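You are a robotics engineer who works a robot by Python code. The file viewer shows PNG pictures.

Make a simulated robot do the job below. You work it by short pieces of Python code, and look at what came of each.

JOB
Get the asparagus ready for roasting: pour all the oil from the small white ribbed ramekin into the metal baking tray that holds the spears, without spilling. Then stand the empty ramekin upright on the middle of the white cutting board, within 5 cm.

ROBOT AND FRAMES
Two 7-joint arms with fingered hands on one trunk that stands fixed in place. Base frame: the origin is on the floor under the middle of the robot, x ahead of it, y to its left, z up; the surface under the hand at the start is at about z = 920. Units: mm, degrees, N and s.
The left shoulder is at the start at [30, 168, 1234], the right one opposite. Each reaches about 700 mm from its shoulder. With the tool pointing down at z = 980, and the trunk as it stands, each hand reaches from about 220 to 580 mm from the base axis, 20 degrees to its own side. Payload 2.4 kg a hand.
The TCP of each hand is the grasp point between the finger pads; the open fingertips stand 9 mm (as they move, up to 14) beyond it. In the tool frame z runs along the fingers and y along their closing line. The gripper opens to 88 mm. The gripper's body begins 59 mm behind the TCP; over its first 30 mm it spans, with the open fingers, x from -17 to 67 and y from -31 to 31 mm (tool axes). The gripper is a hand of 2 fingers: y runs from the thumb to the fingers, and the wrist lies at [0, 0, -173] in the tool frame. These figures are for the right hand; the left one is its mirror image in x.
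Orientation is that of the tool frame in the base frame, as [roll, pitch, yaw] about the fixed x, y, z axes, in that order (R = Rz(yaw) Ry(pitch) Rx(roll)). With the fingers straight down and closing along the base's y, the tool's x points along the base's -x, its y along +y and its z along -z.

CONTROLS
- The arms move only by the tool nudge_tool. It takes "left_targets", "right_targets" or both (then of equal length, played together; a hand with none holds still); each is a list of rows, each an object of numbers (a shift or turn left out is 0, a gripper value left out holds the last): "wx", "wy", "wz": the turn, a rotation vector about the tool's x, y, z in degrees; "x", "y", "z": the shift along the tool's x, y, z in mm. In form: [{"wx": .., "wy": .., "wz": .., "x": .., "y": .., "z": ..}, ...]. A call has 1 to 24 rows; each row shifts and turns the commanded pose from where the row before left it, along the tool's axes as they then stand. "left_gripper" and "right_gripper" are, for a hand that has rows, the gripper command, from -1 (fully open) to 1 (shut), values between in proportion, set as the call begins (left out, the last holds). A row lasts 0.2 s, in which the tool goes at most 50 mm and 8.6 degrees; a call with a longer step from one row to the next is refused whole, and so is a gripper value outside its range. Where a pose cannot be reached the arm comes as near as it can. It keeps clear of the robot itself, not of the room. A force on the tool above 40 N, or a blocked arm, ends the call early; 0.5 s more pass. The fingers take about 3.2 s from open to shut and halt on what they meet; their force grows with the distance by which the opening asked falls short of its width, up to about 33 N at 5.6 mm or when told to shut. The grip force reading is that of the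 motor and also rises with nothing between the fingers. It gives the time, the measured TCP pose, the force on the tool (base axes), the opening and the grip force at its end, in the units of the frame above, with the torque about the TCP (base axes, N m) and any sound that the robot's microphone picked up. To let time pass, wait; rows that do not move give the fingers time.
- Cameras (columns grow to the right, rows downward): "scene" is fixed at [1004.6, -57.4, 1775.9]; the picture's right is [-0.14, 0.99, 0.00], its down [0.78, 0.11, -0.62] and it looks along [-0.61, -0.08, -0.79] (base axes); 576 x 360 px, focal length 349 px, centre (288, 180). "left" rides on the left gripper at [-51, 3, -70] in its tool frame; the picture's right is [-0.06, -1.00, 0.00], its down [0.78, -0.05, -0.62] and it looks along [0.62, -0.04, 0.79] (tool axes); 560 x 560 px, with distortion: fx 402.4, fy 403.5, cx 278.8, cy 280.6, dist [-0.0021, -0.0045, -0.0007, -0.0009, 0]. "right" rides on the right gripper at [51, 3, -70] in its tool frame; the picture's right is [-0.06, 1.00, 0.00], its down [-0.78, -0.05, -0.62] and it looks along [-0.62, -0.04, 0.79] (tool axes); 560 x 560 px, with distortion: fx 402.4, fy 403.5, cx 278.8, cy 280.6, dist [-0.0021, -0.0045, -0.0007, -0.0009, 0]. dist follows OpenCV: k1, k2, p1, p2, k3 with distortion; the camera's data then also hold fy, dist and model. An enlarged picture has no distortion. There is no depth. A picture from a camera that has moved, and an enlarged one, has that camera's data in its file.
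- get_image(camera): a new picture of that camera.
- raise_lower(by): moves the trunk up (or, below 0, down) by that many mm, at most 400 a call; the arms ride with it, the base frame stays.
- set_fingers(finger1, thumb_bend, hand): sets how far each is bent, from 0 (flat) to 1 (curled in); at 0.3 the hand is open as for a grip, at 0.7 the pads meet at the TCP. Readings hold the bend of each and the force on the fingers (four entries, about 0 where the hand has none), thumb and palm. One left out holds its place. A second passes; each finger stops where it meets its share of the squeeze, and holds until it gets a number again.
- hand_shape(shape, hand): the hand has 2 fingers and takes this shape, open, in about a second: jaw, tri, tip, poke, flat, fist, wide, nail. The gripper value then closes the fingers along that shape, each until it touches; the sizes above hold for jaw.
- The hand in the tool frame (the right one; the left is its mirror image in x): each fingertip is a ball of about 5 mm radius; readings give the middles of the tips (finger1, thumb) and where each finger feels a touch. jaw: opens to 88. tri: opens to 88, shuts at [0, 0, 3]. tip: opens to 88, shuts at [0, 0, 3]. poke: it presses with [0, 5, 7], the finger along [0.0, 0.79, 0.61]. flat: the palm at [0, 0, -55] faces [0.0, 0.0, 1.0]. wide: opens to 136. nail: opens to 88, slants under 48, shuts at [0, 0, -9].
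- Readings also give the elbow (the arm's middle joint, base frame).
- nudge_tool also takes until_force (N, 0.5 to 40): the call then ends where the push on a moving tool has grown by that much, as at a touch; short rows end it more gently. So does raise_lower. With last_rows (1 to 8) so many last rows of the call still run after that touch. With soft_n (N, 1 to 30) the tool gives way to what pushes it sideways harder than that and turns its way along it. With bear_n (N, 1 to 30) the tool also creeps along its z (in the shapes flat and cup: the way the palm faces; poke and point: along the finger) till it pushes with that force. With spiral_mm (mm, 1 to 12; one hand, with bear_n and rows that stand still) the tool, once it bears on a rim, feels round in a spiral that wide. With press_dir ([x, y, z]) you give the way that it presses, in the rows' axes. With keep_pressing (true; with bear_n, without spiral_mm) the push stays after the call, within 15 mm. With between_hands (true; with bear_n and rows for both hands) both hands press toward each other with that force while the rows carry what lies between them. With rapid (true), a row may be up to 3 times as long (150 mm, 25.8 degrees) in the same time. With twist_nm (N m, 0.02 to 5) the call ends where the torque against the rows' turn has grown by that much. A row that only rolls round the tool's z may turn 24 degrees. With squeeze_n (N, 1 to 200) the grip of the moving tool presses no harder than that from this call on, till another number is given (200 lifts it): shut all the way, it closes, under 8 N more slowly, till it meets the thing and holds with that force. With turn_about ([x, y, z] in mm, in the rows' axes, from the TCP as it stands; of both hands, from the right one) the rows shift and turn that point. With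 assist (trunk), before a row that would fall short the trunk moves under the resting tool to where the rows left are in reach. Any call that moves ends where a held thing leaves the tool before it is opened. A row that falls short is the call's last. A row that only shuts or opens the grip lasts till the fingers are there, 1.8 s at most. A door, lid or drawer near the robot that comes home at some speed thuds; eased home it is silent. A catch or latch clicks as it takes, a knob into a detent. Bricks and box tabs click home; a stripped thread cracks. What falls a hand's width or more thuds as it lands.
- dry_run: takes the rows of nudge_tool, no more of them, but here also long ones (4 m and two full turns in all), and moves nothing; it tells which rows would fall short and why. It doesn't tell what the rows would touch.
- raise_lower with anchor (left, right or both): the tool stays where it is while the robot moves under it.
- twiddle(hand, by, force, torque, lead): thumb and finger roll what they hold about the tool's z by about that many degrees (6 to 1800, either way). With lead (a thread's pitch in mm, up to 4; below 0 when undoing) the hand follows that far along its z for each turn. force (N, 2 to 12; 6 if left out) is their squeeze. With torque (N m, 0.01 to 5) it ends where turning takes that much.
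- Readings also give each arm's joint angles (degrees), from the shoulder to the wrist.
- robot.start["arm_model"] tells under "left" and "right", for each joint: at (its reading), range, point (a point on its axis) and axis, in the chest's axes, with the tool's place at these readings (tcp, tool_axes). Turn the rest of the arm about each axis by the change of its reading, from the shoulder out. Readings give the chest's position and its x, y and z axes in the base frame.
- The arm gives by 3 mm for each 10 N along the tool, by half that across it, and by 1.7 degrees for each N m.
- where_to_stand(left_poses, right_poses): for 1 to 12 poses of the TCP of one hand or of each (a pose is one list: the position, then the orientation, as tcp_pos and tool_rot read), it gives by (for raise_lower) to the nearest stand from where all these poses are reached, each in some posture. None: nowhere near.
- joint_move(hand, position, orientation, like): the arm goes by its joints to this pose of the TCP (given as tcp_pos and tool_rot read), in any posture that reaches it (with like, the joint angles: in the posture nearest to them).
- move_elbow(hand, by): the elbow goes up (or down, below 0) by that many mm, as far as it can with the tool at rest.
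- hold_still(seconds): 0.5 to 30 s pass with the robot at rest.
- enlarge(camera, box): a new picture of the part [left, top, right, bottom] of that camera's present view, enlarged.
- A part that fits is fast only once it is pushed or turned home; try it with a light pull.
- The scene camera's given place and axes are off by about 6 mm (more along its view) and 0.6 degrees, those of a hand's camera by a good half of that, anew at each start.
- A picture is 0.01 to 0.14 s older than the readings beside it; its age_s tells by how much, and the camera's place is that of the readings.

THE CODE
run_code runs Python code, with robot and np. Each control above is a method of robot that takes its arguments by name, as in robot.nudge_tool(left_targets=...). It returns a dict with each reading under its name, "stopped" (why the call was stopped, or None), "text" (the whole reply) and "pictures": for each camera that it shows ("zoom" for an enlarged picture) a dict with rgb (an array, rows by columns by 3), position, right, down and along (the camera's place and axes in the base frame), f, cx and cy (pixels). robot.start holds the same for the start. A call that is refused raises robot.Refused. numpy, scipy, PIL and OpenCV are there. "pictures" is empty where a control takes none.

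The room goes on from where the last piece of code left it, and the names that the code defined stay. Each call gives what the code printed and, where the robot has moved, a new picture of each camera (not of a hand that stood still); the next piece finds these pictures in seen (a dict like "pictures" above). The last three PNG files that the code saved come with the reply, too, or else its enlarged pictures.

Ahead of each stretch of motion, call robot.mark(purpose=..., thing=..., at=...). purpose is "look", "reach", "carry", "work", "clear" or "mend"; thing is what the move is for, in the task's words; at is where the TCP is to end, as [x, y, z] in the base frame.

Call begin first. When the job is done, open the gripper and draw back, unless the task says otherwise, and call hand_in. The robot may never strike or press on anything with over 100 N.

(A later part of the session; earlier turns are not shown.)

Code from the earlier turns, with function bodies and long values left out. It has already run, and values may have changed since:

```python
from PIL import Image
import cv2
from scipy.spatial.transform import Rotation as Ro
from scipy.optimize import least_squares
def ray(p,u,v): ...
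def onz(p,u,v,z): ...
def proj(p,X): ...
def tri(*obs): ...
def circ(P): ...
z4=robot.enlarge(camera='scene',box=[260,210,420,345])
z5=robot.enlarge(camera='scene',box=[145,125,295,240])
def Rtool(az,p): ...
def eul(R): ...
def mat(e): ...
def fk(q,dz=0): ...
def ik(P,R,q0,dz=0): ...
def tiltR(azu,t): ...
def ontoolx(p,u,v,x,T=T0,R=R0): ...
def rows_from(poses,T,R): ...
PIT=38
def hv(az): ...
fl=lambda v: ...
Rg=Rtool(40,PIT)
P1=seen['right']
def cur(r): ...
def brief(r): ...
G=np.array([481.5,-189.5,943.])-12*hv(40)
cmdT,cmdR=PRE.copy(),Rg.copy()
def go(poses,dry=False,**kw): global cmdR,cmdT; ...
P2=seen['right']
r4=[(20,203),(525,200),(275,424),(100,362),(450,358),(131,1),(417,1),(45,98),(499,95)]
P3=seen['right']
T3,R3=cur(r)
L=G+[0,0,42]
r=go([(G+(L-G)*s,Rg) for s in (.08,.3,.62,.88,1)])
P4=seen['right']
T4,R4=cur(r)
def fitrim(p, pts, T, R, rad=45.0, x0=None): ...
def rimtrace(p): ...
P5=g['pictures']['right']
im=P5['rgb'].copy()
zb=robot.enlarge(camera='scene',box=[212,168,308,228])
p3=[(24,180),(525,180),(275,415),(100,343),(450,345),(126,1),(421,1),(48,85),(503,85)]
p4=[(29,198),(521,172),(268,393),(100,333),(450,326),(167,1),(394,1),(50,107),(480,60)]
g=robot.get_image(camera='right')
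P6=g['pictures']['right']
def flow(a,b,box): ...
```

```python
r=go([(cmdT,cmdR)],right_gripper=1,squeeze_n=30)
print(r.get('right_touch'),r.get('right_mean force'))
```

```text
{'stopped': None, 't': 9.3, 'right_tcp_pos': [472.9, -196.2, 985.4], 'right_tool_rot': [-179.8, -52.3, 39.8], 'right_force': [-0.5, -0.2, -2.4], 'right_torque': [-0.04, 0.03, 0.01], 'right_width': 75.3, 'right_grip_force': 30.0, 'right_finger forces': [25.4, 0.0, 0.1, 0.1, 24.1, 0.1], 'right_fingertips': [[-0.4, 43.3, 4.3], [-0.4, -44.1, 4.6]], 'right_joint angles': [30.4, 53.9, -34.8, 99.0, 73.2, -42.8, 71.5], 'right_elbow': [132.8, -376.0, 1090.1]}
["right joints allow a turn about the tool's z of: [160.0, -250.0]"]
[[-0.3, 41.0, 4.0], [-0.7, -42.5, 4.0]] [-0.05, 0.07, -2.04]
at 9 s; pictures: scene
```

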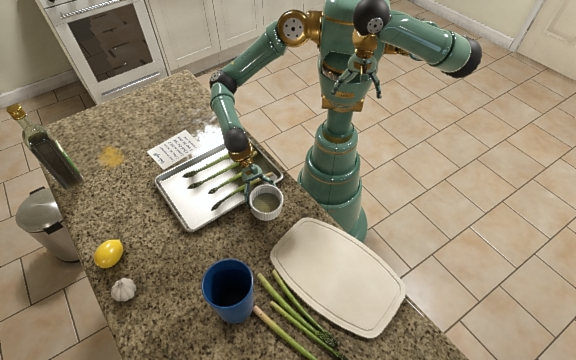

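```python
P7=robot.get_image(camera='right')['pictures']['right']
print(flow(P4,P7,(200,335,340,385)),flow(P4,P7,(200,0,340,50)))
Image.fromarray(P7['rgb']).save('a.png')
PE=31.;AZ=40.;PHI=42.
rc=Rtool(0,38).T@np.array([18,0,19.])
K=Rtool(0,PE).T
lip_t=rc+K@(44*hv(PHI))
body=np.array([rc+K@(rr*hv(a)+[0,0,h]) for a in range(0,360,15) for rr,h in ((45,0),(42,-45))])
hand=np.array([[x,y,z] for x in(-17,67) for y in(-31,31) for z in(-59,-89)]+[[-45,y,z] for y in(-15,15) for z in(-74,-105)]+[[x,y,z] for x in(-9,9) for y in(-56,56) for z in(-25,8)])
LIP=np.array([385,-352.])
def pourpose(t):
    R=tiltR(AZ+PHI,t)@Rtool(AZ,PE)
    z=np.interp(t,[0,30,60,90,120],[1012,1007,993,980,980])
    xy=LIP+hv(AZ+PHI)[:2]*np.interp(t,[0,60,120],[12,0,-10])
    return np.r_[xy,z]-R@lip_t,R
q=np.array(r['right_joint angles'])
for t in range(0,121,15):
    P,R=pourpose(t);q,e,o=ik(P,R,q)
    print(t,P,(body@R.T+P)[:,2].min().round(),(hand@R.T+P)[:,2].min().round(),q,e,o)
BD=np.array([627,15,0.])
def placepose(az,h,pe=PE,B=BD):
    R=Rtool(az,pe);return np.r_[B[:2],h+45]-R@rc,R
pl=[pourpose(t) for t in (0,20,40,60,80,100,120,90,60,30)]+[(np.array([470,-240,1010.]),Rtool(35,PE)),placepose(22,965),placepose(22,930)]
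print(go(pl,dry=True))
```

```text
[0.5, -3.71] [0.93, 0.33]
0 [ 368.6 -393.7  990.9] 967.0 979.0 [ -8.3  51.4  24.6  84.8 104.2 -67.3  22. ] 0.0 (array([  25.9, -386.2, 1072.9]), array([ 255. , -489. , 1080.1]))
15 [ 367.7 -400.2 1003.5] 967.0 982.0 [-11.5  54.7  26.9  94.1  90.7 -65.9  28.4] 0.0 (array([  19.6, -395.6, 1086.9]), array([ 257.8, -468.9, 1118.2]))
30 [ 367.4 -402.7 1016.5] 969.0 987.0 [-12.5  57.   27.5 103.1  75.6 -68.1  35.3] 0.0 (array([  19.3, -401.4, 1096.1]), array([ 262. , -439.3, 1148.9]))
45 [ 367.6 -401.2 1024.4] 970.0 988.0 [-11.5  59.   24.4 111.   60.1 -72.1  41.3] 0.0 (array([  24. , -405.2, 1102.5]), array([ 267.2, -402.2, 1165.4]))
60 [ 368.3 -396.1 1030.6] 972.0 991.0 [ -8.4  61.9  16.8 117.8  45.1 -77.4  47. ] 0.0 (array([  34.1, -410. , 1111.3]), array([ 273. , -360.4, 1170.6]))
75 [ 369.5 -387.4 1034.7] 977.0 991.0 [ 24.6  86.4 -36.3 122.7  37.5 -71.7  71.3] 0.0 (array([  63.8, -436.5, 1212.1]), array([ 279.2, -316.6, 1164.3]))
90 [ 371.1 -376.4 1035.6] 979.0 990.0 [ 17.3  71.  -26.  124.9  18.8 -92.4  59.1] 0.0 (array([  80.2, -419.5, 1144.9]), array([ 285.1, -274.3, 1145.8]))
105 [ 372.8 -363.9 1039.1] 979.0 994.0 [  10.7   47.2  -14.5  124.5  -11.6 -102.6   31.1] 0.0 (array([  84.4, -361.5, 1051.6]), array([ 290.4, -236.5, 1122.5]))
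120 [ 374.6 -351.  1038.6] 979.0 987.0 [  8.   32.5 -13.4 121.2 -37.9 -97.3  14. ] 0.0 (array([  80.4, -307.5, 1006.7]), array([ 294.7, -206.1, 1089.5]))
every row is in reach
right fingertips at the last pose, as now bent (base frame): [[632.0, -30.0, 952.0], [599.0, 51.0, 952.0]]
at 9 s; pictures: scene, a.png
```

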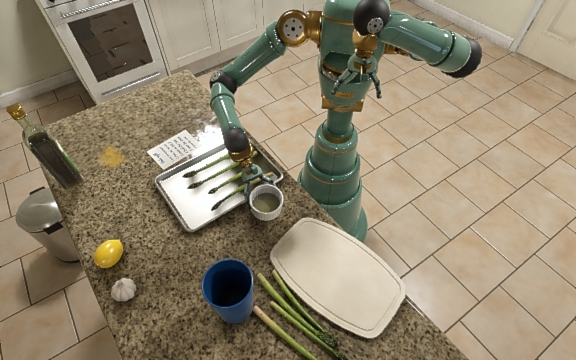

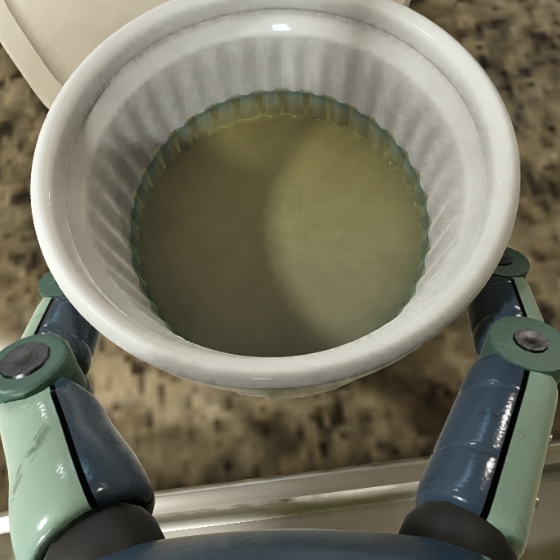

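```python
PE=30.5
K=Rtool(0,PE).T;lip_t=rc+K@(44*hv(PHI))
def ss(s): s=np.clip(s,0,1);return s*s*(3-2*s)
N=15;pl=[];A=cmdT.copy();P0=pourpose(0)[0]
for i in range(1,N+1):
    s=ss(i/12);t=30*ss((i-8)/7)
    P,R=pourpose(t)
    R=tiltR(AZ+PHI,t)@Rtool(AZ,38+(PE-38)*ss(i/6))
    pl.append((P+(A-P0)*(1-s)+[0,0,8*np.sin(np.pi*min(i/12,1))],R))
print(go(pl,dry=True))
robot.mark(purpose='carry',thing='ramekin with oil',at=fl(pl[-1][0]))
r=go(pl);print(r.get('right_touch'))
zb=robot.enlarge(camera='scene',box=[145,115,305,235])
```

```text
every row is in reach
right fingertips at the last pose, as now bent (base frame): [[398.0, -431.0, 1027.0], [341.0, -372.0, 998.0]]
{'stopped': None, 't': 12.7, 'right_tcp_pos': [368.3, -404.0, 1015.8], 'right_tool_rot': [156.3, -33.9, 57.8], 'right_force': [-1.4, 0.3, -1.1], 'right_torque': [-0.01, 0.04, -0.01], 'right_width': 75.0, 'right_grip_force': 29.4, 'right_finger forces': [25.0, 0.0, 0.1, 0.0, 24.5, 0.1], 'right_fingertips': [[-0.4, 43.3, 4.3], [-0.4, -44.1, 4.6]], 'right_joint angles': [-44.8, 76.4, 38.0, 103.6, 92.2, -43.6, 38.1], 'right_elbow': [9.3, -435.0, 1186.3]}
["right joints allow a turn about the tool's z of: [130.0, -210.0]"]
[[-0.3, 41.7, 3.9], [0.2, -42.7, 4.2]]
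at 13 s; pictures: scene, right, 047_zoom.png
```

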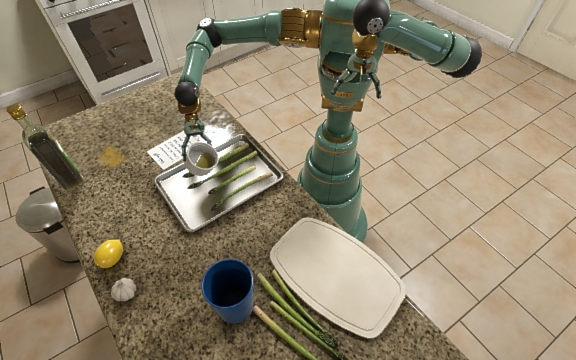

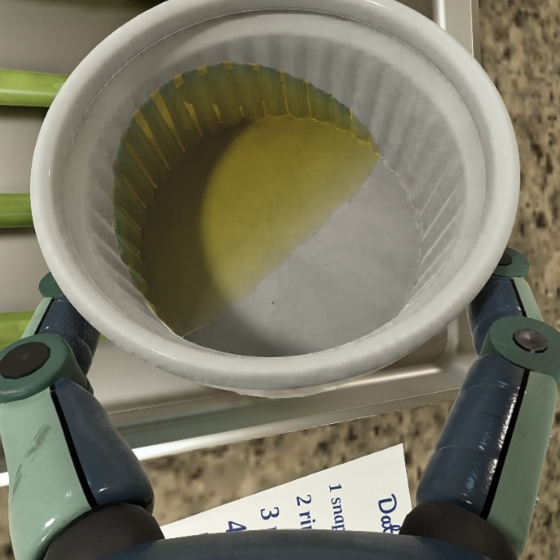

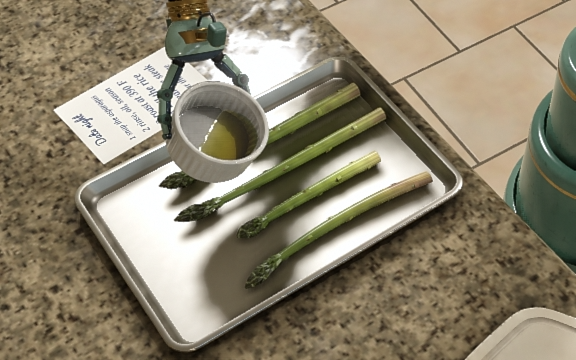

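```python
ts=[33,39,45,50,54,57.5,61,64,67,70,73,76,79,82,85.5,89,93,98,103,108,113,117,119,120]
pl=[pourpose(t) for t in ts]
d=go(pl,dry=True);print(d)
if d.startswith('every row'):
    robot.mark(purpose='work',thing='pour the oil into the metal baking tray',at=fl(pl[-1][0]))
    r=go(pl);Pa=r['pictures'].get('right')
    r=robot.hold_still(seconds=2);print(r.get('right_mean force'))
    zb=robot.enlarge(camera='scene',box=[145,115,305,235])
```

```text
every row is in reach
right fingertips at the last pose, as now bent (base frame): [[410.0, -345.0, 1062.0], [342.0, -365.0, 1012.0]]
{'stopped': None, 't': 18.4, 'right_tcp_pos': [374.8, -352.1, 1037.8], 'right_tool_rot': [117.5, 49.1, 50.6], 'right_force': [-0.1, 0.4, -2.9], 'right_torque': [0.03, 0.03, 0.0], 'right_width': 73.2, 'right_grip_force': 30.2, 'right_finger forces': [23.8, 0.1, 0.0, 0.0, 24.8, 0.0], 'right_fingertips': [[-0.3, 40.4, 3.7], [0.0, -42.4, 3.2]], 'right_joint angles': [-64.7, 136.1, 23.3, 122.4, 33.0, -101.8, 101.1], 'right_elbow': [227.5, -345.3, 1289.4]}
["right joints allow a turn about the tool's z of: [70.0, -280.0]"]
[0.03, -0.04, -1.85]
at 21 s; pictures: scene, right, 052_zoom.png
```

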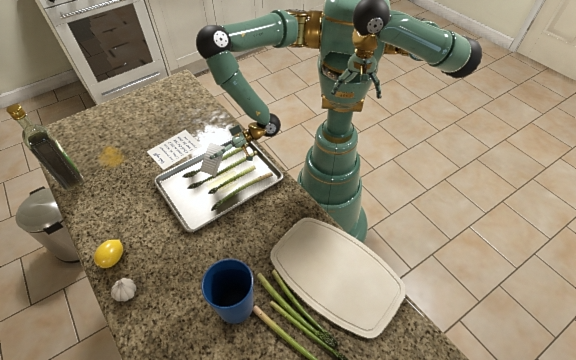

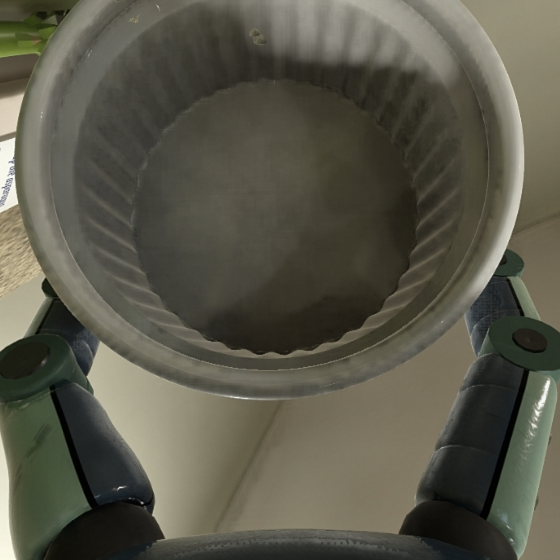

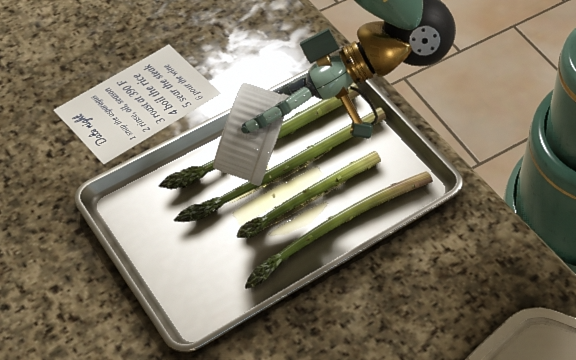

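```python
brief(r);print(r.get('right_touch'))
T8,R8=cur(r);P8=seen['right']
p8=[(15,165),(524,162),(275,399),(100,335),(450,322),(77,1),(462,1),(28,85),(510,80),(40,268),(500,260)]
print(fitrim(P8,p8,T8,R8))
za=robot.enlarge(camera='right',box=[0,0,300,300])
zb=robot.enlarge(camera='scene',box=[180,128,276,188])
print(Pa is None)
Image.fromarray(np.hstack([Pa['rgb'],P8['rgb']]) if Pa is not None else P8['rgb']).save('a.png');Image.fromarray(za['pictures']['zoom']['rgb']).save('b.png');Image.fromarray(zb['pictures']['zoom']['rgb']).save('c.png')
```

```text
{'stopped': None, 't': 20.4, 'right_tcp_pos': [374.7, -352.2, 1037.8], 'right_tool_rot': [117.4, 49.3, 50.4], 'right_force': [0.2, 0.3, -2.2], 'right_torque': [-0.01, 0.0, 0.02], 'right_width': 73.2, 'right_grip_force': 30.1, 'right_finger forces': [23.8, 0.1, 0.1, 0.0, 24.7, 0.0], 'right_fingertips': [[-0.3, 40.4, 3.7], [0.0, -42.4, 3.2]], 'right_joint angles': [-64.7, 136.1, 23.3, 122.4, 33.0, -101.8, 101.1], 'right_elbow': [227.5, -345.3, 1289.4]}
[]
[[-0.1, 38.3, 4.2], [1.4, -40.8, 2.5]]
(array([19.5, -0.8, 19.1, -5.5,  1.8]), np.float64(0.53))
True
at 24 s; pictures: a.png, b.png, c.png
```

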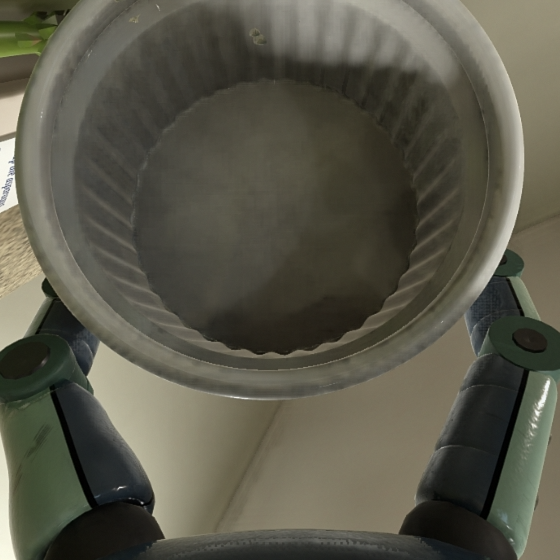

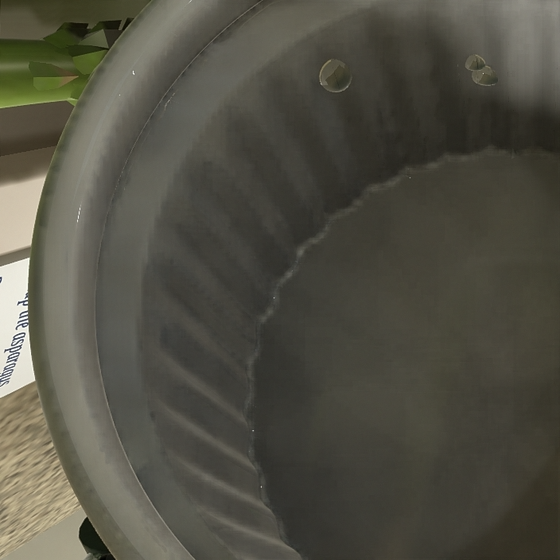

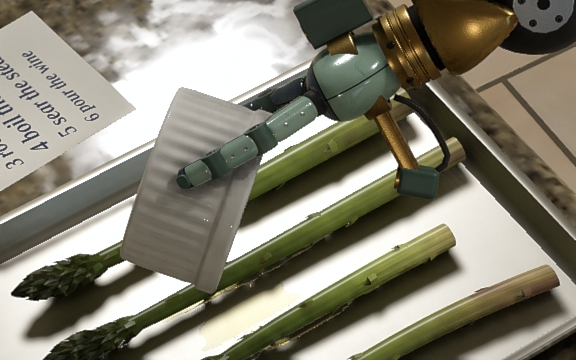

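```python
def dirs(p,pts,T,R):
    W=Rtool(0,PIT)@R.T;rays=[ray(p,*q) for q in pts];return W@(rays[0][0]-T),np.array([W@d for _,d in rays])
p30=[(31,195),(520,170),(268,390),(100,329),(450,323),(171,1),(391,1),(52,107),(479,60)]
b30=[(420,225),(381,158),(290,113),(143,240),(190,147),(402,298),(170,325)]
b8=[(275,80),(135,205),(417,215),(180,115),(380,125),(160,300),(390,300)]
sets=[(dirs(P8,p30,T8,R8),dirs(P8,b30,T8,R8)),(dirs(P8,p8,T8,R8),dirs(P8,b8,T8,R8))]
def f(x):
    out=[]
    for i,(a,b) in enumerate(sets):
        c=x[5*i:5*i+3];n=Ro.from_euler('yx',x[5*i+3:5*i+5],degrees=True).apply([0,0,1])
        for (o,D),cc,rad in ((a,c,45),(b,c-n*x[10],x[11])):
            t=((cc-o)@n)/(D@n);out+=list(np.linalg.norm(o+D*t[:,None]-cc,axis=1)-rad)
    return np.r_[out,(x[10]-38)*0.5]
s=least_squares(f,[19,0,17,7,0,19,0,19,-5,0,38,38]);print(s.x,np.abs(s.fun).max())
for i in (0,1):
    x=s.x[5*i:5*i+5];print('pinch in ramekin frame',Ro.from_euler('yx',x[3:5],degrees=True).inv().apply(np.array([3,0,-2.4])-x[:3]))
P9=robot.get_image(camera='right')['pictures']['right'];print(flow(P8,P9,(200,335,340,385)),flow(P8,P9,(200,20,340,100)))
pl=[pourpose(t) for t in (100,80,60,40,20)]+[(np.array([470,-240,1000.]),Rtool(35,PE)),placepose(22,955),placepose(22,930)]
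print(go(pl,dry=True))
Z4=z4['pictures']['zoom']
ol=[(101,125),(106,102),(145,57),(187,23),(207,20),(280,48),(350,91),(410,141),(457,195),(463,220),(430,285),(393,335),(370,344),(290,315),(215,265),(150,203),(107,145)]
O=np.array([onz(Z4,*q,930) for q in ol]);M=cv2.moments(O[:,:2].astype(np.float32));print('board middle',M['m10']/M['m00'],M['m01']/M['m00'])
print('board top corner',tri((P1,122,33),(P2,28,47)),tri((P1,122,42),(P2,30,58)))
```

```text
[20.6 -1.3 14.5  4.4  1.  19.9 -0.9 19.4 -3.5  1.6 37.  38.2] 1.2189704319806225
pinch in ramekin frame [-16.3   1.  -18.2]
pinch in ramekin frame [-18.2   0.2 -20.7]
[-0.03, 0.01] [-0.03, -0.01]
every row is in reach
right fingertips at the last pose, as now bent (base frame): [[631.0, -28.0, 952.0], [600.0, 50.0, 952.0]]
board middle 628.1079528917346 12.676193162442347
board top corner (array([486.6, -85.9, 923.8]), [np.float64(0.4), np.float64(0.4)]) (array([485. , -84.6, 919.3]), [np.float64(0.0), np.float64(0.0)])
at 24 s; pictures: scene
```

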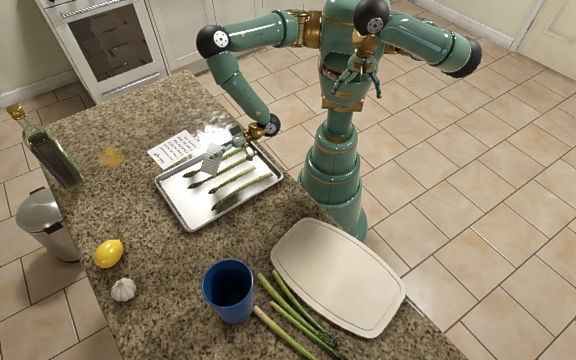

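```python
BD=np.array([628,12,0.]);rc=Rtool(0,38).T@np.array([19.5,0,18.])
N=24;pl=[];mid_t=rc+Rtool(0,PE).T@np.array([0,0,-22.])
A=cmdT+cmdR@mid_t
Pe,Re=placepose(22,950,PE,BD);B=Pe+Re@mid_t
tl=[118,112.5,105,97,89,81,73.5,66.5,60,54,48,42.5,37,32,27,22.5,18,14,10,7,4,2,0.7,0]
for i,t in enumerate(tl,1):
    s=ss((i-5)/19)
    az=AZ+(22-AZ)*s
    R=tiltR(az+PHI,t)@Rtool(az,PE)
    m=A+(B-A)*s;m[2]=A[2]+(B[2]-A[2])*(0.3*ss(i/12)+0.7*ss((i-11)/13))
    pl.append((m-R@mid_t,R))
rows=rows_from(pl,cmdT,cmdR)
for (P,R),w,t in zip(pl,rows,tl): print(t,P,(body@R.T+P)[:,2].min().round(),(hand@R.T+P)[:,2].min().round(),round(np.linalg.norm([w['x'],w['y'],w['z']]),1),round(np.linalg.norm([w['wx'],w['wy'],w['wz']]),1))
d=go(pl,dry=True);print(d)
if d.startswith('every row'):
    robot.mark(purpose='carry',thing='empty ramekin to the middle of the white cutting board',at=fl(placepose(22,928,PE,BD)[0]))
    r=go(pl);print(r.get('right_touch'))
    zb=robot.enlarge(camera='scene',box=[260,210,420,345])
```

```text
118 [ 374.7 -351.6 1038.5] 979.0 990.0 0.4 2.0
112.5 [ 374.5 -352.6 1038.3] 978.0 994.0 1.1 5.5
105 [ 374.3 -354.1 1037.6] 978.0 992.0 1.6 7.5
97 [ 374.1 -355.7 1036.5] 978.0 990.0 2.0 8.0
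89 [ 373.9 -357.5 1034.9] 979.0 989.0 2.4 8.0
81 [ 375.6 -356.2 1032.9] 976.0 988.0 2.9 8.0
73.5 [ 380.9 -349.2 1030.6] 973.0 988.0 9.0 7.5
66.5 [ 389.4 -337.2 1028.4] 970.0 988.0 14.9 7.0
60 [ 400.6 -320.7 1026.2] 968.0 986.0 20.1 6.6
54 [ 414.2 -300.4 1024.2] 967.0 986.0 24.5 6.1
48 [ 429.7 -277.1 1022.6] 967.0 986.0 28.0 6.1
42.5 [ 446.6 -251.3 1020.9] 967.0 986.0 30.9 5.6
37 [ 464.6 -223.8 1018.2] 967.0 985.0 33.0 5.7
32 [ 483.2 -195.2 1014.6] 966.0 984.0 34.4 5.2
27 [ 502.  -166.1 1010.2] 965.0 982.0 34.9 5.2
22.5 [ 520.6 -137.2 1005.3] 963.0 979.0 34.7 4.7
18 [ 538.7 -109.2 1000.1] 961.0 977.0 33.7 4.7
14 [555.6 -82.8 994.8] 959.0 974.0 31.9 4.2
10 [571.2 -58.6 989.6] 957.0 971.0 29.2 4.2
7 [584.8 -37.2 984.9] 955.0 968.0 25.8 3.2
4 [596.2 -19.5 980.7] 953.0 966.0 21.5 3.1
2 [604.8  -6.  977.5] 952.0 964.0 16.4 2.1
0.7 [610.3   2.6 975.4] 951.0 963.0 10.4 1.4
0 [612.3   5.6 974.6] 950.0 963.0 3.7 0.7
right hand would fall short: row 16, 17, 18, 19, 20, 21, 22, 23, 24 (row 16: joint 1, 2 at its end (1 is at the shoulder); short by 10.0 mm and 1.0 degrees; another posture of the arm reaches the last pose; with assist the robot looks for a place from which the rows are in reach)
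right fingertips at the last pose, as now bent (base frame): [[631.0, -32.0, 972.0], [599.0, 46.0, 972.0]]
at 24 s; pictures: scene
```

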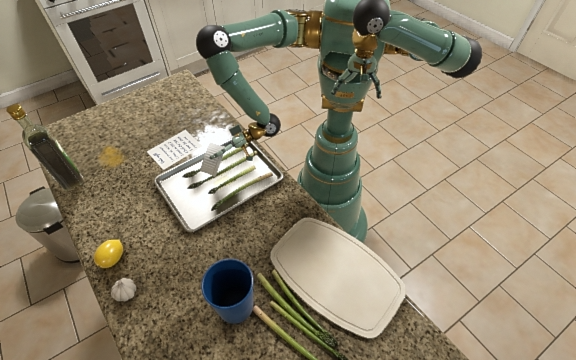

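```python
def mk(n_t,i0,N,tmid=0):
    pl=[]
    for i in range(1,N+1):
        s=ss((i-i0)/(N-i0));t=(120-tmid)*(1-ss(i/n_t))+tmid*(1-s)
        az=AZ+(22-AZ)*s;R=tiltR(az+PHI,t)@Rtool(az,PE)
        m=A+(B-A)*s;m[2]=A[2]+(B[2]-A[2])*(0.4*ss(i/n_t)+0.6*ss((s-0.3)/0.7))
        m+=(1-s)*ss(i/(0.7*n_t))*np.array([0,-22,0])
        pl.append((m-R@mid_t,R))
    return pl
for a in [(14,10,28,30),(14,12,30,30),(15,11,29,20),(16,12,30,10),(18,12,30,0),(18,14,32,0)]:
    pl=mk(*a);sub=[pl[int(round(k))] for k in np.linspace(1,len(pl)-1,24)]
    print(a,go(sub,dry=True).split('\n')[0][:200])
```

```text
(14, 10, 28, 30) every row is in reach
(14, 12, 30, 30) every row is in reach
(15, 11, 29, 20) every row is in reach
(16, 12, 30, 10) every row is in reach
(18, 12, 30, 0) every row is in reach
(18, 14, 32, 0) every row is in reach
at 24 s; pictures: scene
```

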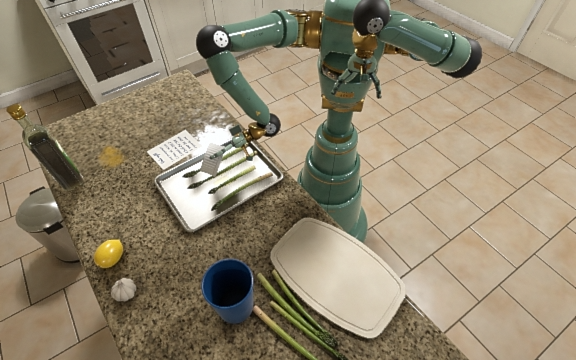

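```python
pl=[]
for t in [118,113,105.5,97.3,89.1,80.9,72.7,64.5,56.3,48.1,40.5,35,31.5,30]:
    R=tiltR(AZ+PHI,t)@Rtool(AZ,PE);s=(120-t)/90
    m=A+np.array([2,-10,-17])*s
    pl.append((m-R@mid_t,R))
print([((body@R.T+P)[:,2].min().round()) for P,R in pl])
d=go(pl,dry=True);print(d)
if d.startswith('every row'):
    robot.mark(purpose='work',thing='turn the emptied ramekin back over the tray',at=fl(pl[-1][0]))
    r=go(pl);print(r.get('right_touch'))
```

```text
[np.float64(979.0), np.float64(978.0), np.float64(977.0), np.float64(978.0), np.float64(979.0), np.float64(977.0), np.float64(974.0), np.float64(971.0), np.float64(970.0), np.float64(970.0), np.float64(970.0), np.float64(971.0), np.float64(972.0), np.float64(972.0)]
every row is in reach
right fingertips at the last pose, as now bent (base frame): [[404.0, -406.0, 1030.0], [349.0, -349.0, 1001.0]]
{'stopped': None, 't': 27.0, 'right_tcp_pos': [375.4, -380.5, 1017.8], 'right_tool_rot': [156.1, -34.0, 57.9], 'right_force': [0.3, -0.3, -2.6], 'right_torque': [0.0, -0.01, 0.02], 'right_width': 71.8, 'right_grip_force': 30.0, 'right_finger forces': [23.4, 0.0, 0.1, 0.1, 24.6, 0.0], 'right_fingertips': [[-0.6, 40.2, 3.8], [0.0, -42.4, 3.2]], 'right_joint angles': [-30.4, 73.3, 27.6, 107.7, 83.4, -48.3, 45.5], 'right_elbow': [16.4, -433.1, 1165.8]}
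["right joints allow a turn about the tool's z of: [130.0, -210.0]"]
[[-0.5, 39.0, 5.3], [-0.4, -41.1, 3.9]]
at 27 s; pictures: scene, right
```

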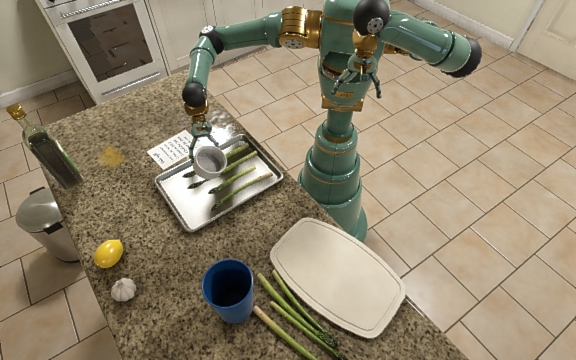

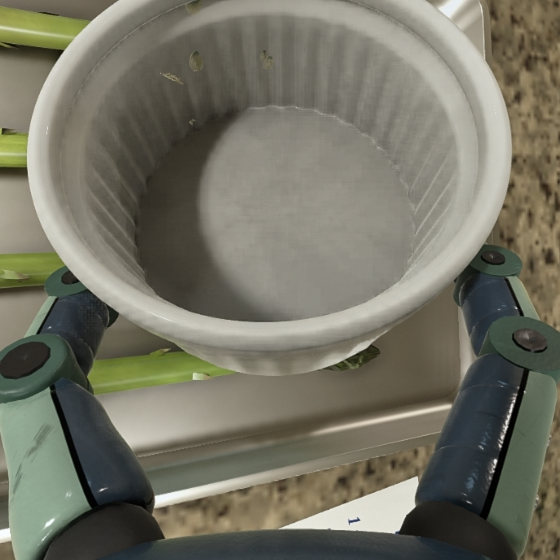

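```python
T9,R9=cur(r);P9=seen['right']
p9=[(27,163),(512,147),(272,352),(100,298),(440,291),(119,1),(425,1),(48,80),(497,80),(45,238),(490,235)]
b9=[(275,105),(135,225),(414,220),(180,138),(375,145),(147,285),(407,272)]
sets=sets[:2]+[(dirs(P9,p9,T9,R9),dirs(P9,b9,T9,R9))]
def f(x):
    out=[]
    for i,(a,b) in enumerate(sets):
        c=x[5*i:5*i+3];n=Ro.from_euler('yx',x[5*i+3:5*i+5],degrees=True).apply([0,0,1])
        for (o,D),cc,rad in ((a,c,45),(b,c-n*x[-2],x[-1])):
            t=((cc-o)@n)/(D@n);out+=list(np.linalg.norm(o+D*t[:,None]-cc,axis=1)-rad)
    return np.r_[out,(x[-2]-38)*0.5]
s=least_squares(f,[19,0,17,7,0]*3+[38,38]);print(s.x,np.abs(s.fun).max())
for i in range(3):
    x=s.x[5*i:5*i+5];print('pinch in ramekin frame',Ro.from_euler('yx',x[3:5],degrees=True).inv().apply(np.array([3,0,-2.4])-x[:3]))
print(fitrim(P9,p9,T9,R9))
P10=robot.get_image(camera='right')['pictures']['right'];print(flow(P9,P10,(200,305,340,365)),flow(P9,P10,(160,20,340,100)))
```

```text
[20.6 -1.3 14.4  4.2  1.  19.9 -0.9 19.3 -3.7  1.6 25.4 -0.6 18.4  7.1
  2.4 37.4 38.4] 1.227786600163519
pinch in ramekin frame [-16.3   1.  -18.1]
pinch in ramekin frame [-18.2   0.2 -20.6]
pinch in ramekin frame [-19.7  -0.3 -23.5]
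(array([25.5, -0.4, 18.3,  6.7,  2. ]), np.float64(0.61))
[-0.08, 0.08] [-0.05, 0.0]
at 29 s; pictures: none, as the robot has not moved
```

```python
PE=29.5
rc=Rtool(0,38).T@np.array([24.5,-0.5,19.]);K=Rtool(0,PE).T;mid_t=rc+K@np.array([0,0,-22.])
body=np.array([rc+K@(rr*hv(a)+[0,0,h]) for a in range(0,360,15) for rr,h in ((45,0),(42,-45))])
A=cmdT+cmdR@mid_t;Pe,Re=placepose(22,946,PE,BD);B=Pe+Re@mid_t
N=20;pl=[]
for i in range(1,N+1):
    s=ss(i/N);t=30*(1-ss((i-4)/(N-4)));az=AZ+(22-AZ)*s
    R=tiltR(az+PHI,t)@Rtool(az,30.5+(PE-30.5)*s)
    m=A+(B-A)*s;m[2]=A[2]+(B[2]-A[2])*ss((i-6)/(N-6))
    pl.append((m-R@mid_t,R))
print([int((body@R.T+P)[:,2].min()) for P,R in pl],[int((hand@R.T+P)[:,2].min()) for P,R in pl])
d=go(pl+[placepose(22,922,PE,BD)],dry=True);print(d)
if d.startswith('every row'):
    robot.mark(purpose='carry',thing='empty ramekin to the middle of the white cutting board',at=fl(placepose(22,928,PE,BD)[0]))
    r=go(pl);print(r.get('right_touch'),cmdT)
    zb=robot.enlarge(camera='scene',box=[260,210,420,345])
```

```text
[970, 970, 970, 970, 970, 970, 970, 970, 968, 966, 964, 961, 958, 955, 953, 951, 948, 947, 946, 946] [989, 989, 989, 989, 989, 989, 989, 988, 986, 983, 980, 976, 973, 969, 966, 963, 960, 958, 957, 956]
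every row is in reach
right fingertips at the last pose, as now bent (base frame): [[626.0, -32.0, 943.0], [595.0, 45.0, 942.0]]
{'stopped': None, 't': 34.5, 'right_tcp_pos': [607.8, 4.1, 967.9], 'right_tool_rot': [179.6, -60.6, 22.6], 'right_force': [-0.7, 0.0, -2.5], 'right_torque': [0.0, 0.0, -0.02], 'right_width': 72.0, 'right_grip_force': 29.7, 'right_finger forces': [24.1, 0.0, 0.1, 0.0, 24.7, 0.1], 'right_fingertips': [[0.7, 41.2, 4.0], [0.0, -42.4, 3.2]], 'right_joint angles': [45.9, -0.3, -30.3, 57.1, 15.1, -35.6, 95.6], 'right_elbow': [233.0, -153.5, 1055.3]}
["right joints allow a turn about the tool's z of: [110.0, -360.0]"]
[[-0.3, 38.3, 4.9], [0.0, -40.3, 3.6]] [608.    4.4 968.6]
at 35 s; pictures: scene, right, 074_zoom.png
```

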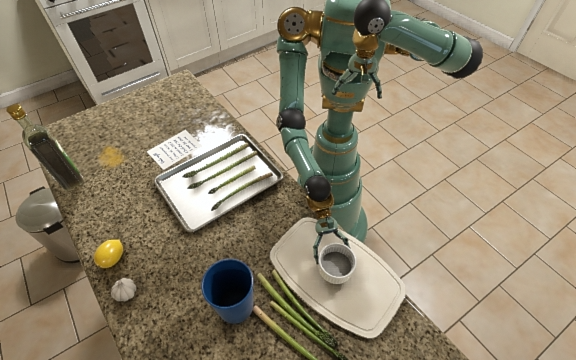

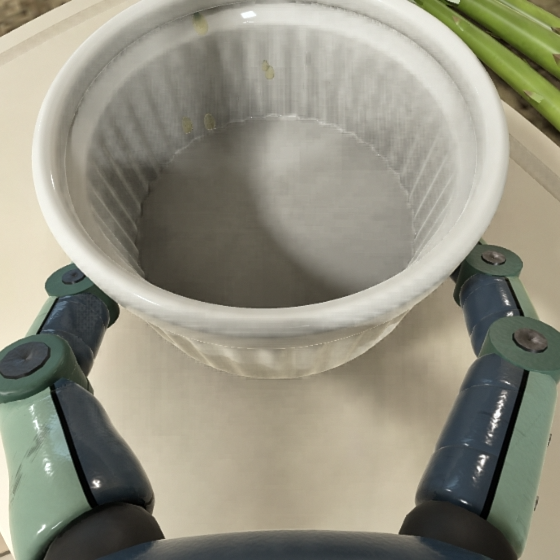

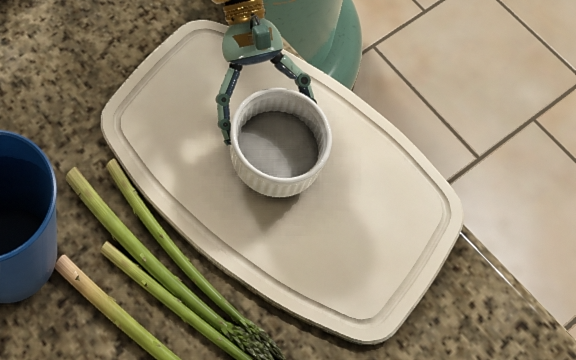

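```python
TA,RA=cur(r);PA=seen['right']
pa=[(32,160),(509,145),(272,339),(100,286),(440,280),(142,1),(404,1),(52,83),(494,83),(48,230),(490,225)]
print(fitrim(PA,pa,TA,RA))
A=cmdT.copy()
pl=[(A+[0,0,-dz],Rtool(22,pe)) for dz,pe in [(4,29),(8.5,28.4),(12,28),(15,28),(17,28),(19,28),(21,28),(23,28),(25,28)]]
r=go(pl,until_force=2.5);print(r.get('right_touch'))
zb=robot.enlarge(camera='scene',box=[290,228,386,300])
```

```text
(array([26.9, -0.8, 16. , 10.2,  2.3]), np.float64(0.7))
{'stopped': "stopped in row 8 (right hand): the force on the tool changed by as much as was asked; the commanded pose now lies on the row's line, as far along as the tool got", 't': 36.9, 'right_tcp_pos': [607.5, 3.2, 950.6], 'right_tool_rot': [179.5, -62.1, 22.6], 'right_force': [-0.8, 0.0, -1.1], 'right_torque': [-0.06, 0.02, 0.01], 'right_width': 71.7, 'right_grip_force': 29.8, 'right_finger forces': [24.1, 0.0, 0.0, 0.0, 24.6, 0.0], 'right_fingertips': [[0.7, 41.2, 4.0], [0.0, -42.4, 3.2]], 'right_joint angles': [44.9, -1.0, -30.2, 53.3, 14.8, -29.7, 94.6], 'right_elbow': [229.4, -150.0, 1051.3]}
["right joints allow a turn about the tool's z of: [110.0, -360.0]", "stopped in row 8 (right hand): the force on the tool changed by as much as was asked; the commanded pose now lies on the row's line, as far along as the tool got"]
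[[-0.1, 39.0, 4.4], [-0.5, -40.7, 3.8]]
at 37 s; pictures: scene, right, 077_zoom.png
```

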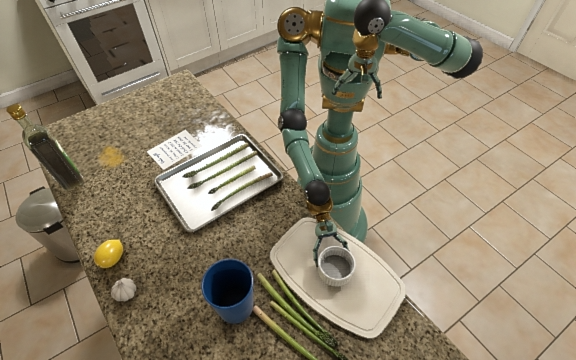

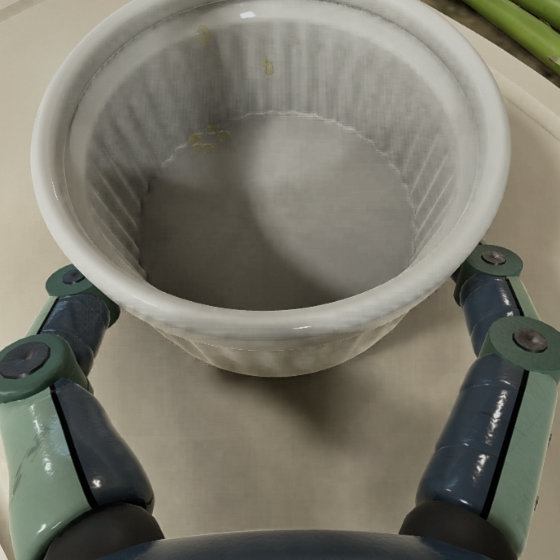

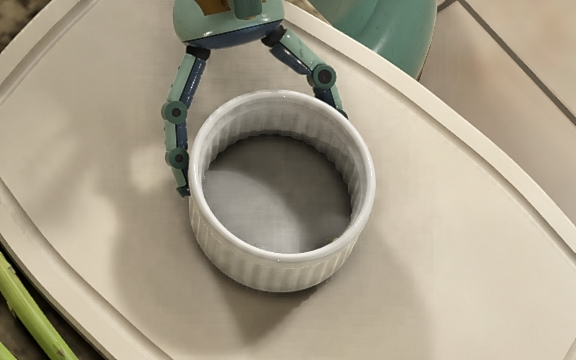

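```python
r=go([(cmdT+[0,0,-1.5],cmdR)])
A=cmdT.copy();E=A-hv(22)*95+[0,0,85]
pl=[(A+(E-A)*s,cmdR) for s in (.06,.2,.42,.66,.86,.97,1)]
d=go(pl,dry=True);print(d)
robot.mark(purpose='clear',thing='empty ramekin on the cutting board',at=fl(E))
r=go([(cmdT,cmdR)],right_gripper=-1)
if d.startswith('every row') and r['right_width']>84:
    r=go(pl)
za=robot.enlarge(camera='scene',box=[260,210,420,345])
zb=robot.enlarge(camera='scene',box=[145,125,295,240])
```

```text
{'stopped': None, 't': 37.5, 'right_tcp_pos': [608.1, 4.4, 949.7], 'right_tool_rot': [179.4, -62.2, 22.7], 'right_force': [0.3, 0.6, 1.3], 'right_torque': [-0.11, -0.05, 0.03], 'right_width': 71.7, 'right_grip_force': 30.2, 'right_finger forces': [23.5, 0.0, 0.1, 0.0, 24.4, 0.0], 'right_fingertips': [[0.7, 41.2, 4.0], [0.0, -42.4, 3.2]], 'right_joint angles': [44.9, -1.0, -30.2, 53.1, 14.8, -29.4, 94.5], 'right_elbow': [229.4, -150.0, 1051.3]}
["right joints allow a turn about the tool's z of: [110.0, -360.0]"]
every row is in reach
right fingertips at the last pose, as now bent (base frame): [[539.0, -68.0, 1032.0], [507.0, 10.0, 1032.0]]
{'stopped': None, 't': 38.9, 'right_tcp_pos': [608.9, 4.0, 948.4], 'right_tool_rot': [179.8, -62.1, 22.4], 'right_force': [-0.3, 0.4, 0.3], 'right_torque': [-0.03, 0.03, 0.01], 'right_width': 86.9, 'right_grip_force': 0.0, 'right_finger forces': [0.1, 0.0, 0.0, 0.1, 0.0, 0.0], 'right_fingertips': [[-0.2, 48.0, 2.9], [-0.1, -50.1, 3.0]], 'right_joint angles': [45.1, -1.2, -30.2, 52.3, 15.1, -29.0, 94.4], 'right_elbow': [231.2, -146.9, 1051.5]}
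["right joints allow a turn about the tool's z of: [110.0, -360.0]"]
{'stopped': None, 't': 41.2, 'right_tcp_pos': [518.2, -32.3, 1034.0], 'right_tool_rot': [179.8, -62.1, 22.4], 'right_force': [-0.3, 0.3, 0.4], 'right_torque': [0.0, -0.01, 0.03], 'right_width': 87.8, 'right_grip_force': 0.1, 'right_finger forces': [0.1, 0.0, 0.0, 0.1, 0.0, 0.0], 'right_fingertips': [[-0.1, 49.4, 3.6], [-0.1, -50.1, 3.0]], 'right_joint angles': [30.1, 10.2, -26.6, 101.9, 12.7, -59.9, 100.7], 'right_elbow': [176.5, -203.5, 1008.3]}
["right joints allow a turn about the tool's z of: [70.0, -360.0]"]
at 41 s; pictures: scene, right, 083_zoom.png, 084_zoom.png
```

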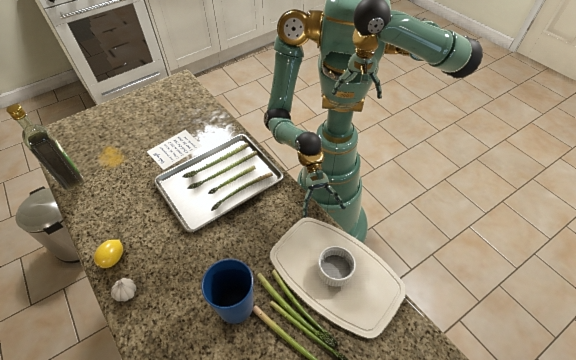

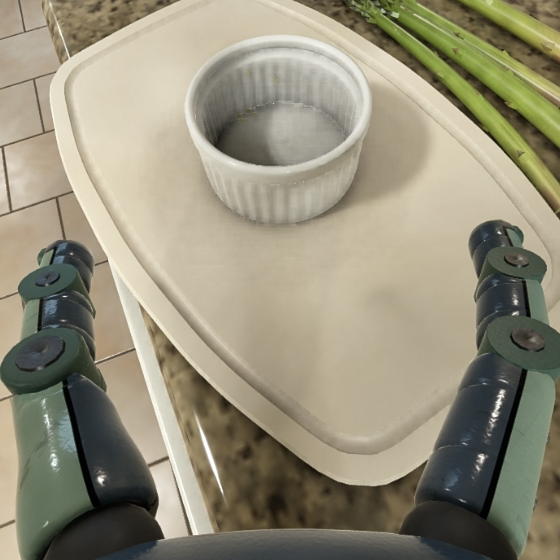

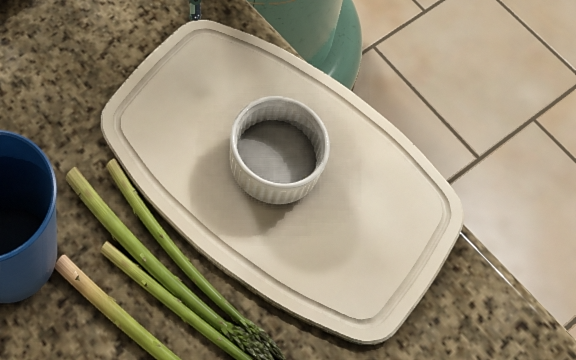

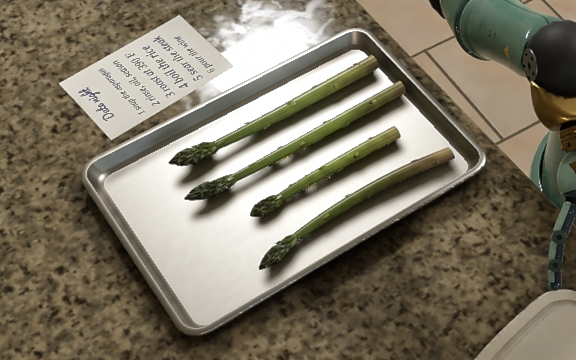

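```python
ZA=za['pictures']['zoom'];ZB=zb['pictures']['zoom']
c=circ([onz(ZA,*q,974) for q in [(230,141),(279,96),(329,143),(280,190),(244,109),(315,176)]]);print(c,np.linalg.norm(c[0][:2]-[628.1,12.7]))
a=z5['pictures']['zoom']['rgb'].astype(float);b=ZB['rgb'].astype(float)
dd=np.clip(128+4*cv2.GaussianBlur(b-a,(3,3),0),0,255).astype(np.uint8);Image.fromarray(dd).save('a.png')
zc=robot.enlarge(camera='scene',box=[195,155,295,225]);Image.fromarray(zc['pictures']['zoom']['rgb']).save('b.png')
zc=robot.enlarge(camera='right',box=[175,25,385,235]);Image.fromarray(zc['pictures']['zoom']['rgb']).save('c.png')
```

```text
(array([625.1,  11.6,  45.5]), np.float64(1.1)) 3.2073464957699063
at 41 s; pictures: a.png, b.png, c.png
```

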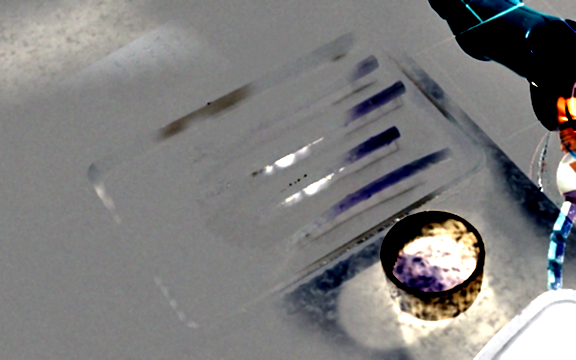

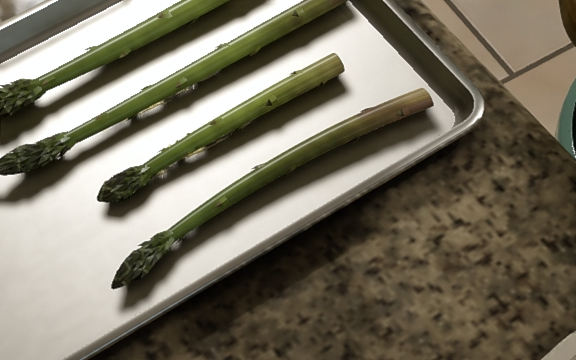

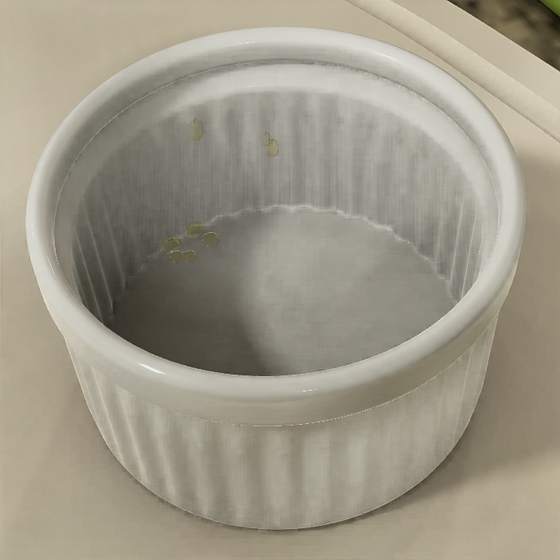

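Request:
hand_in()

```text
Handed in.
```

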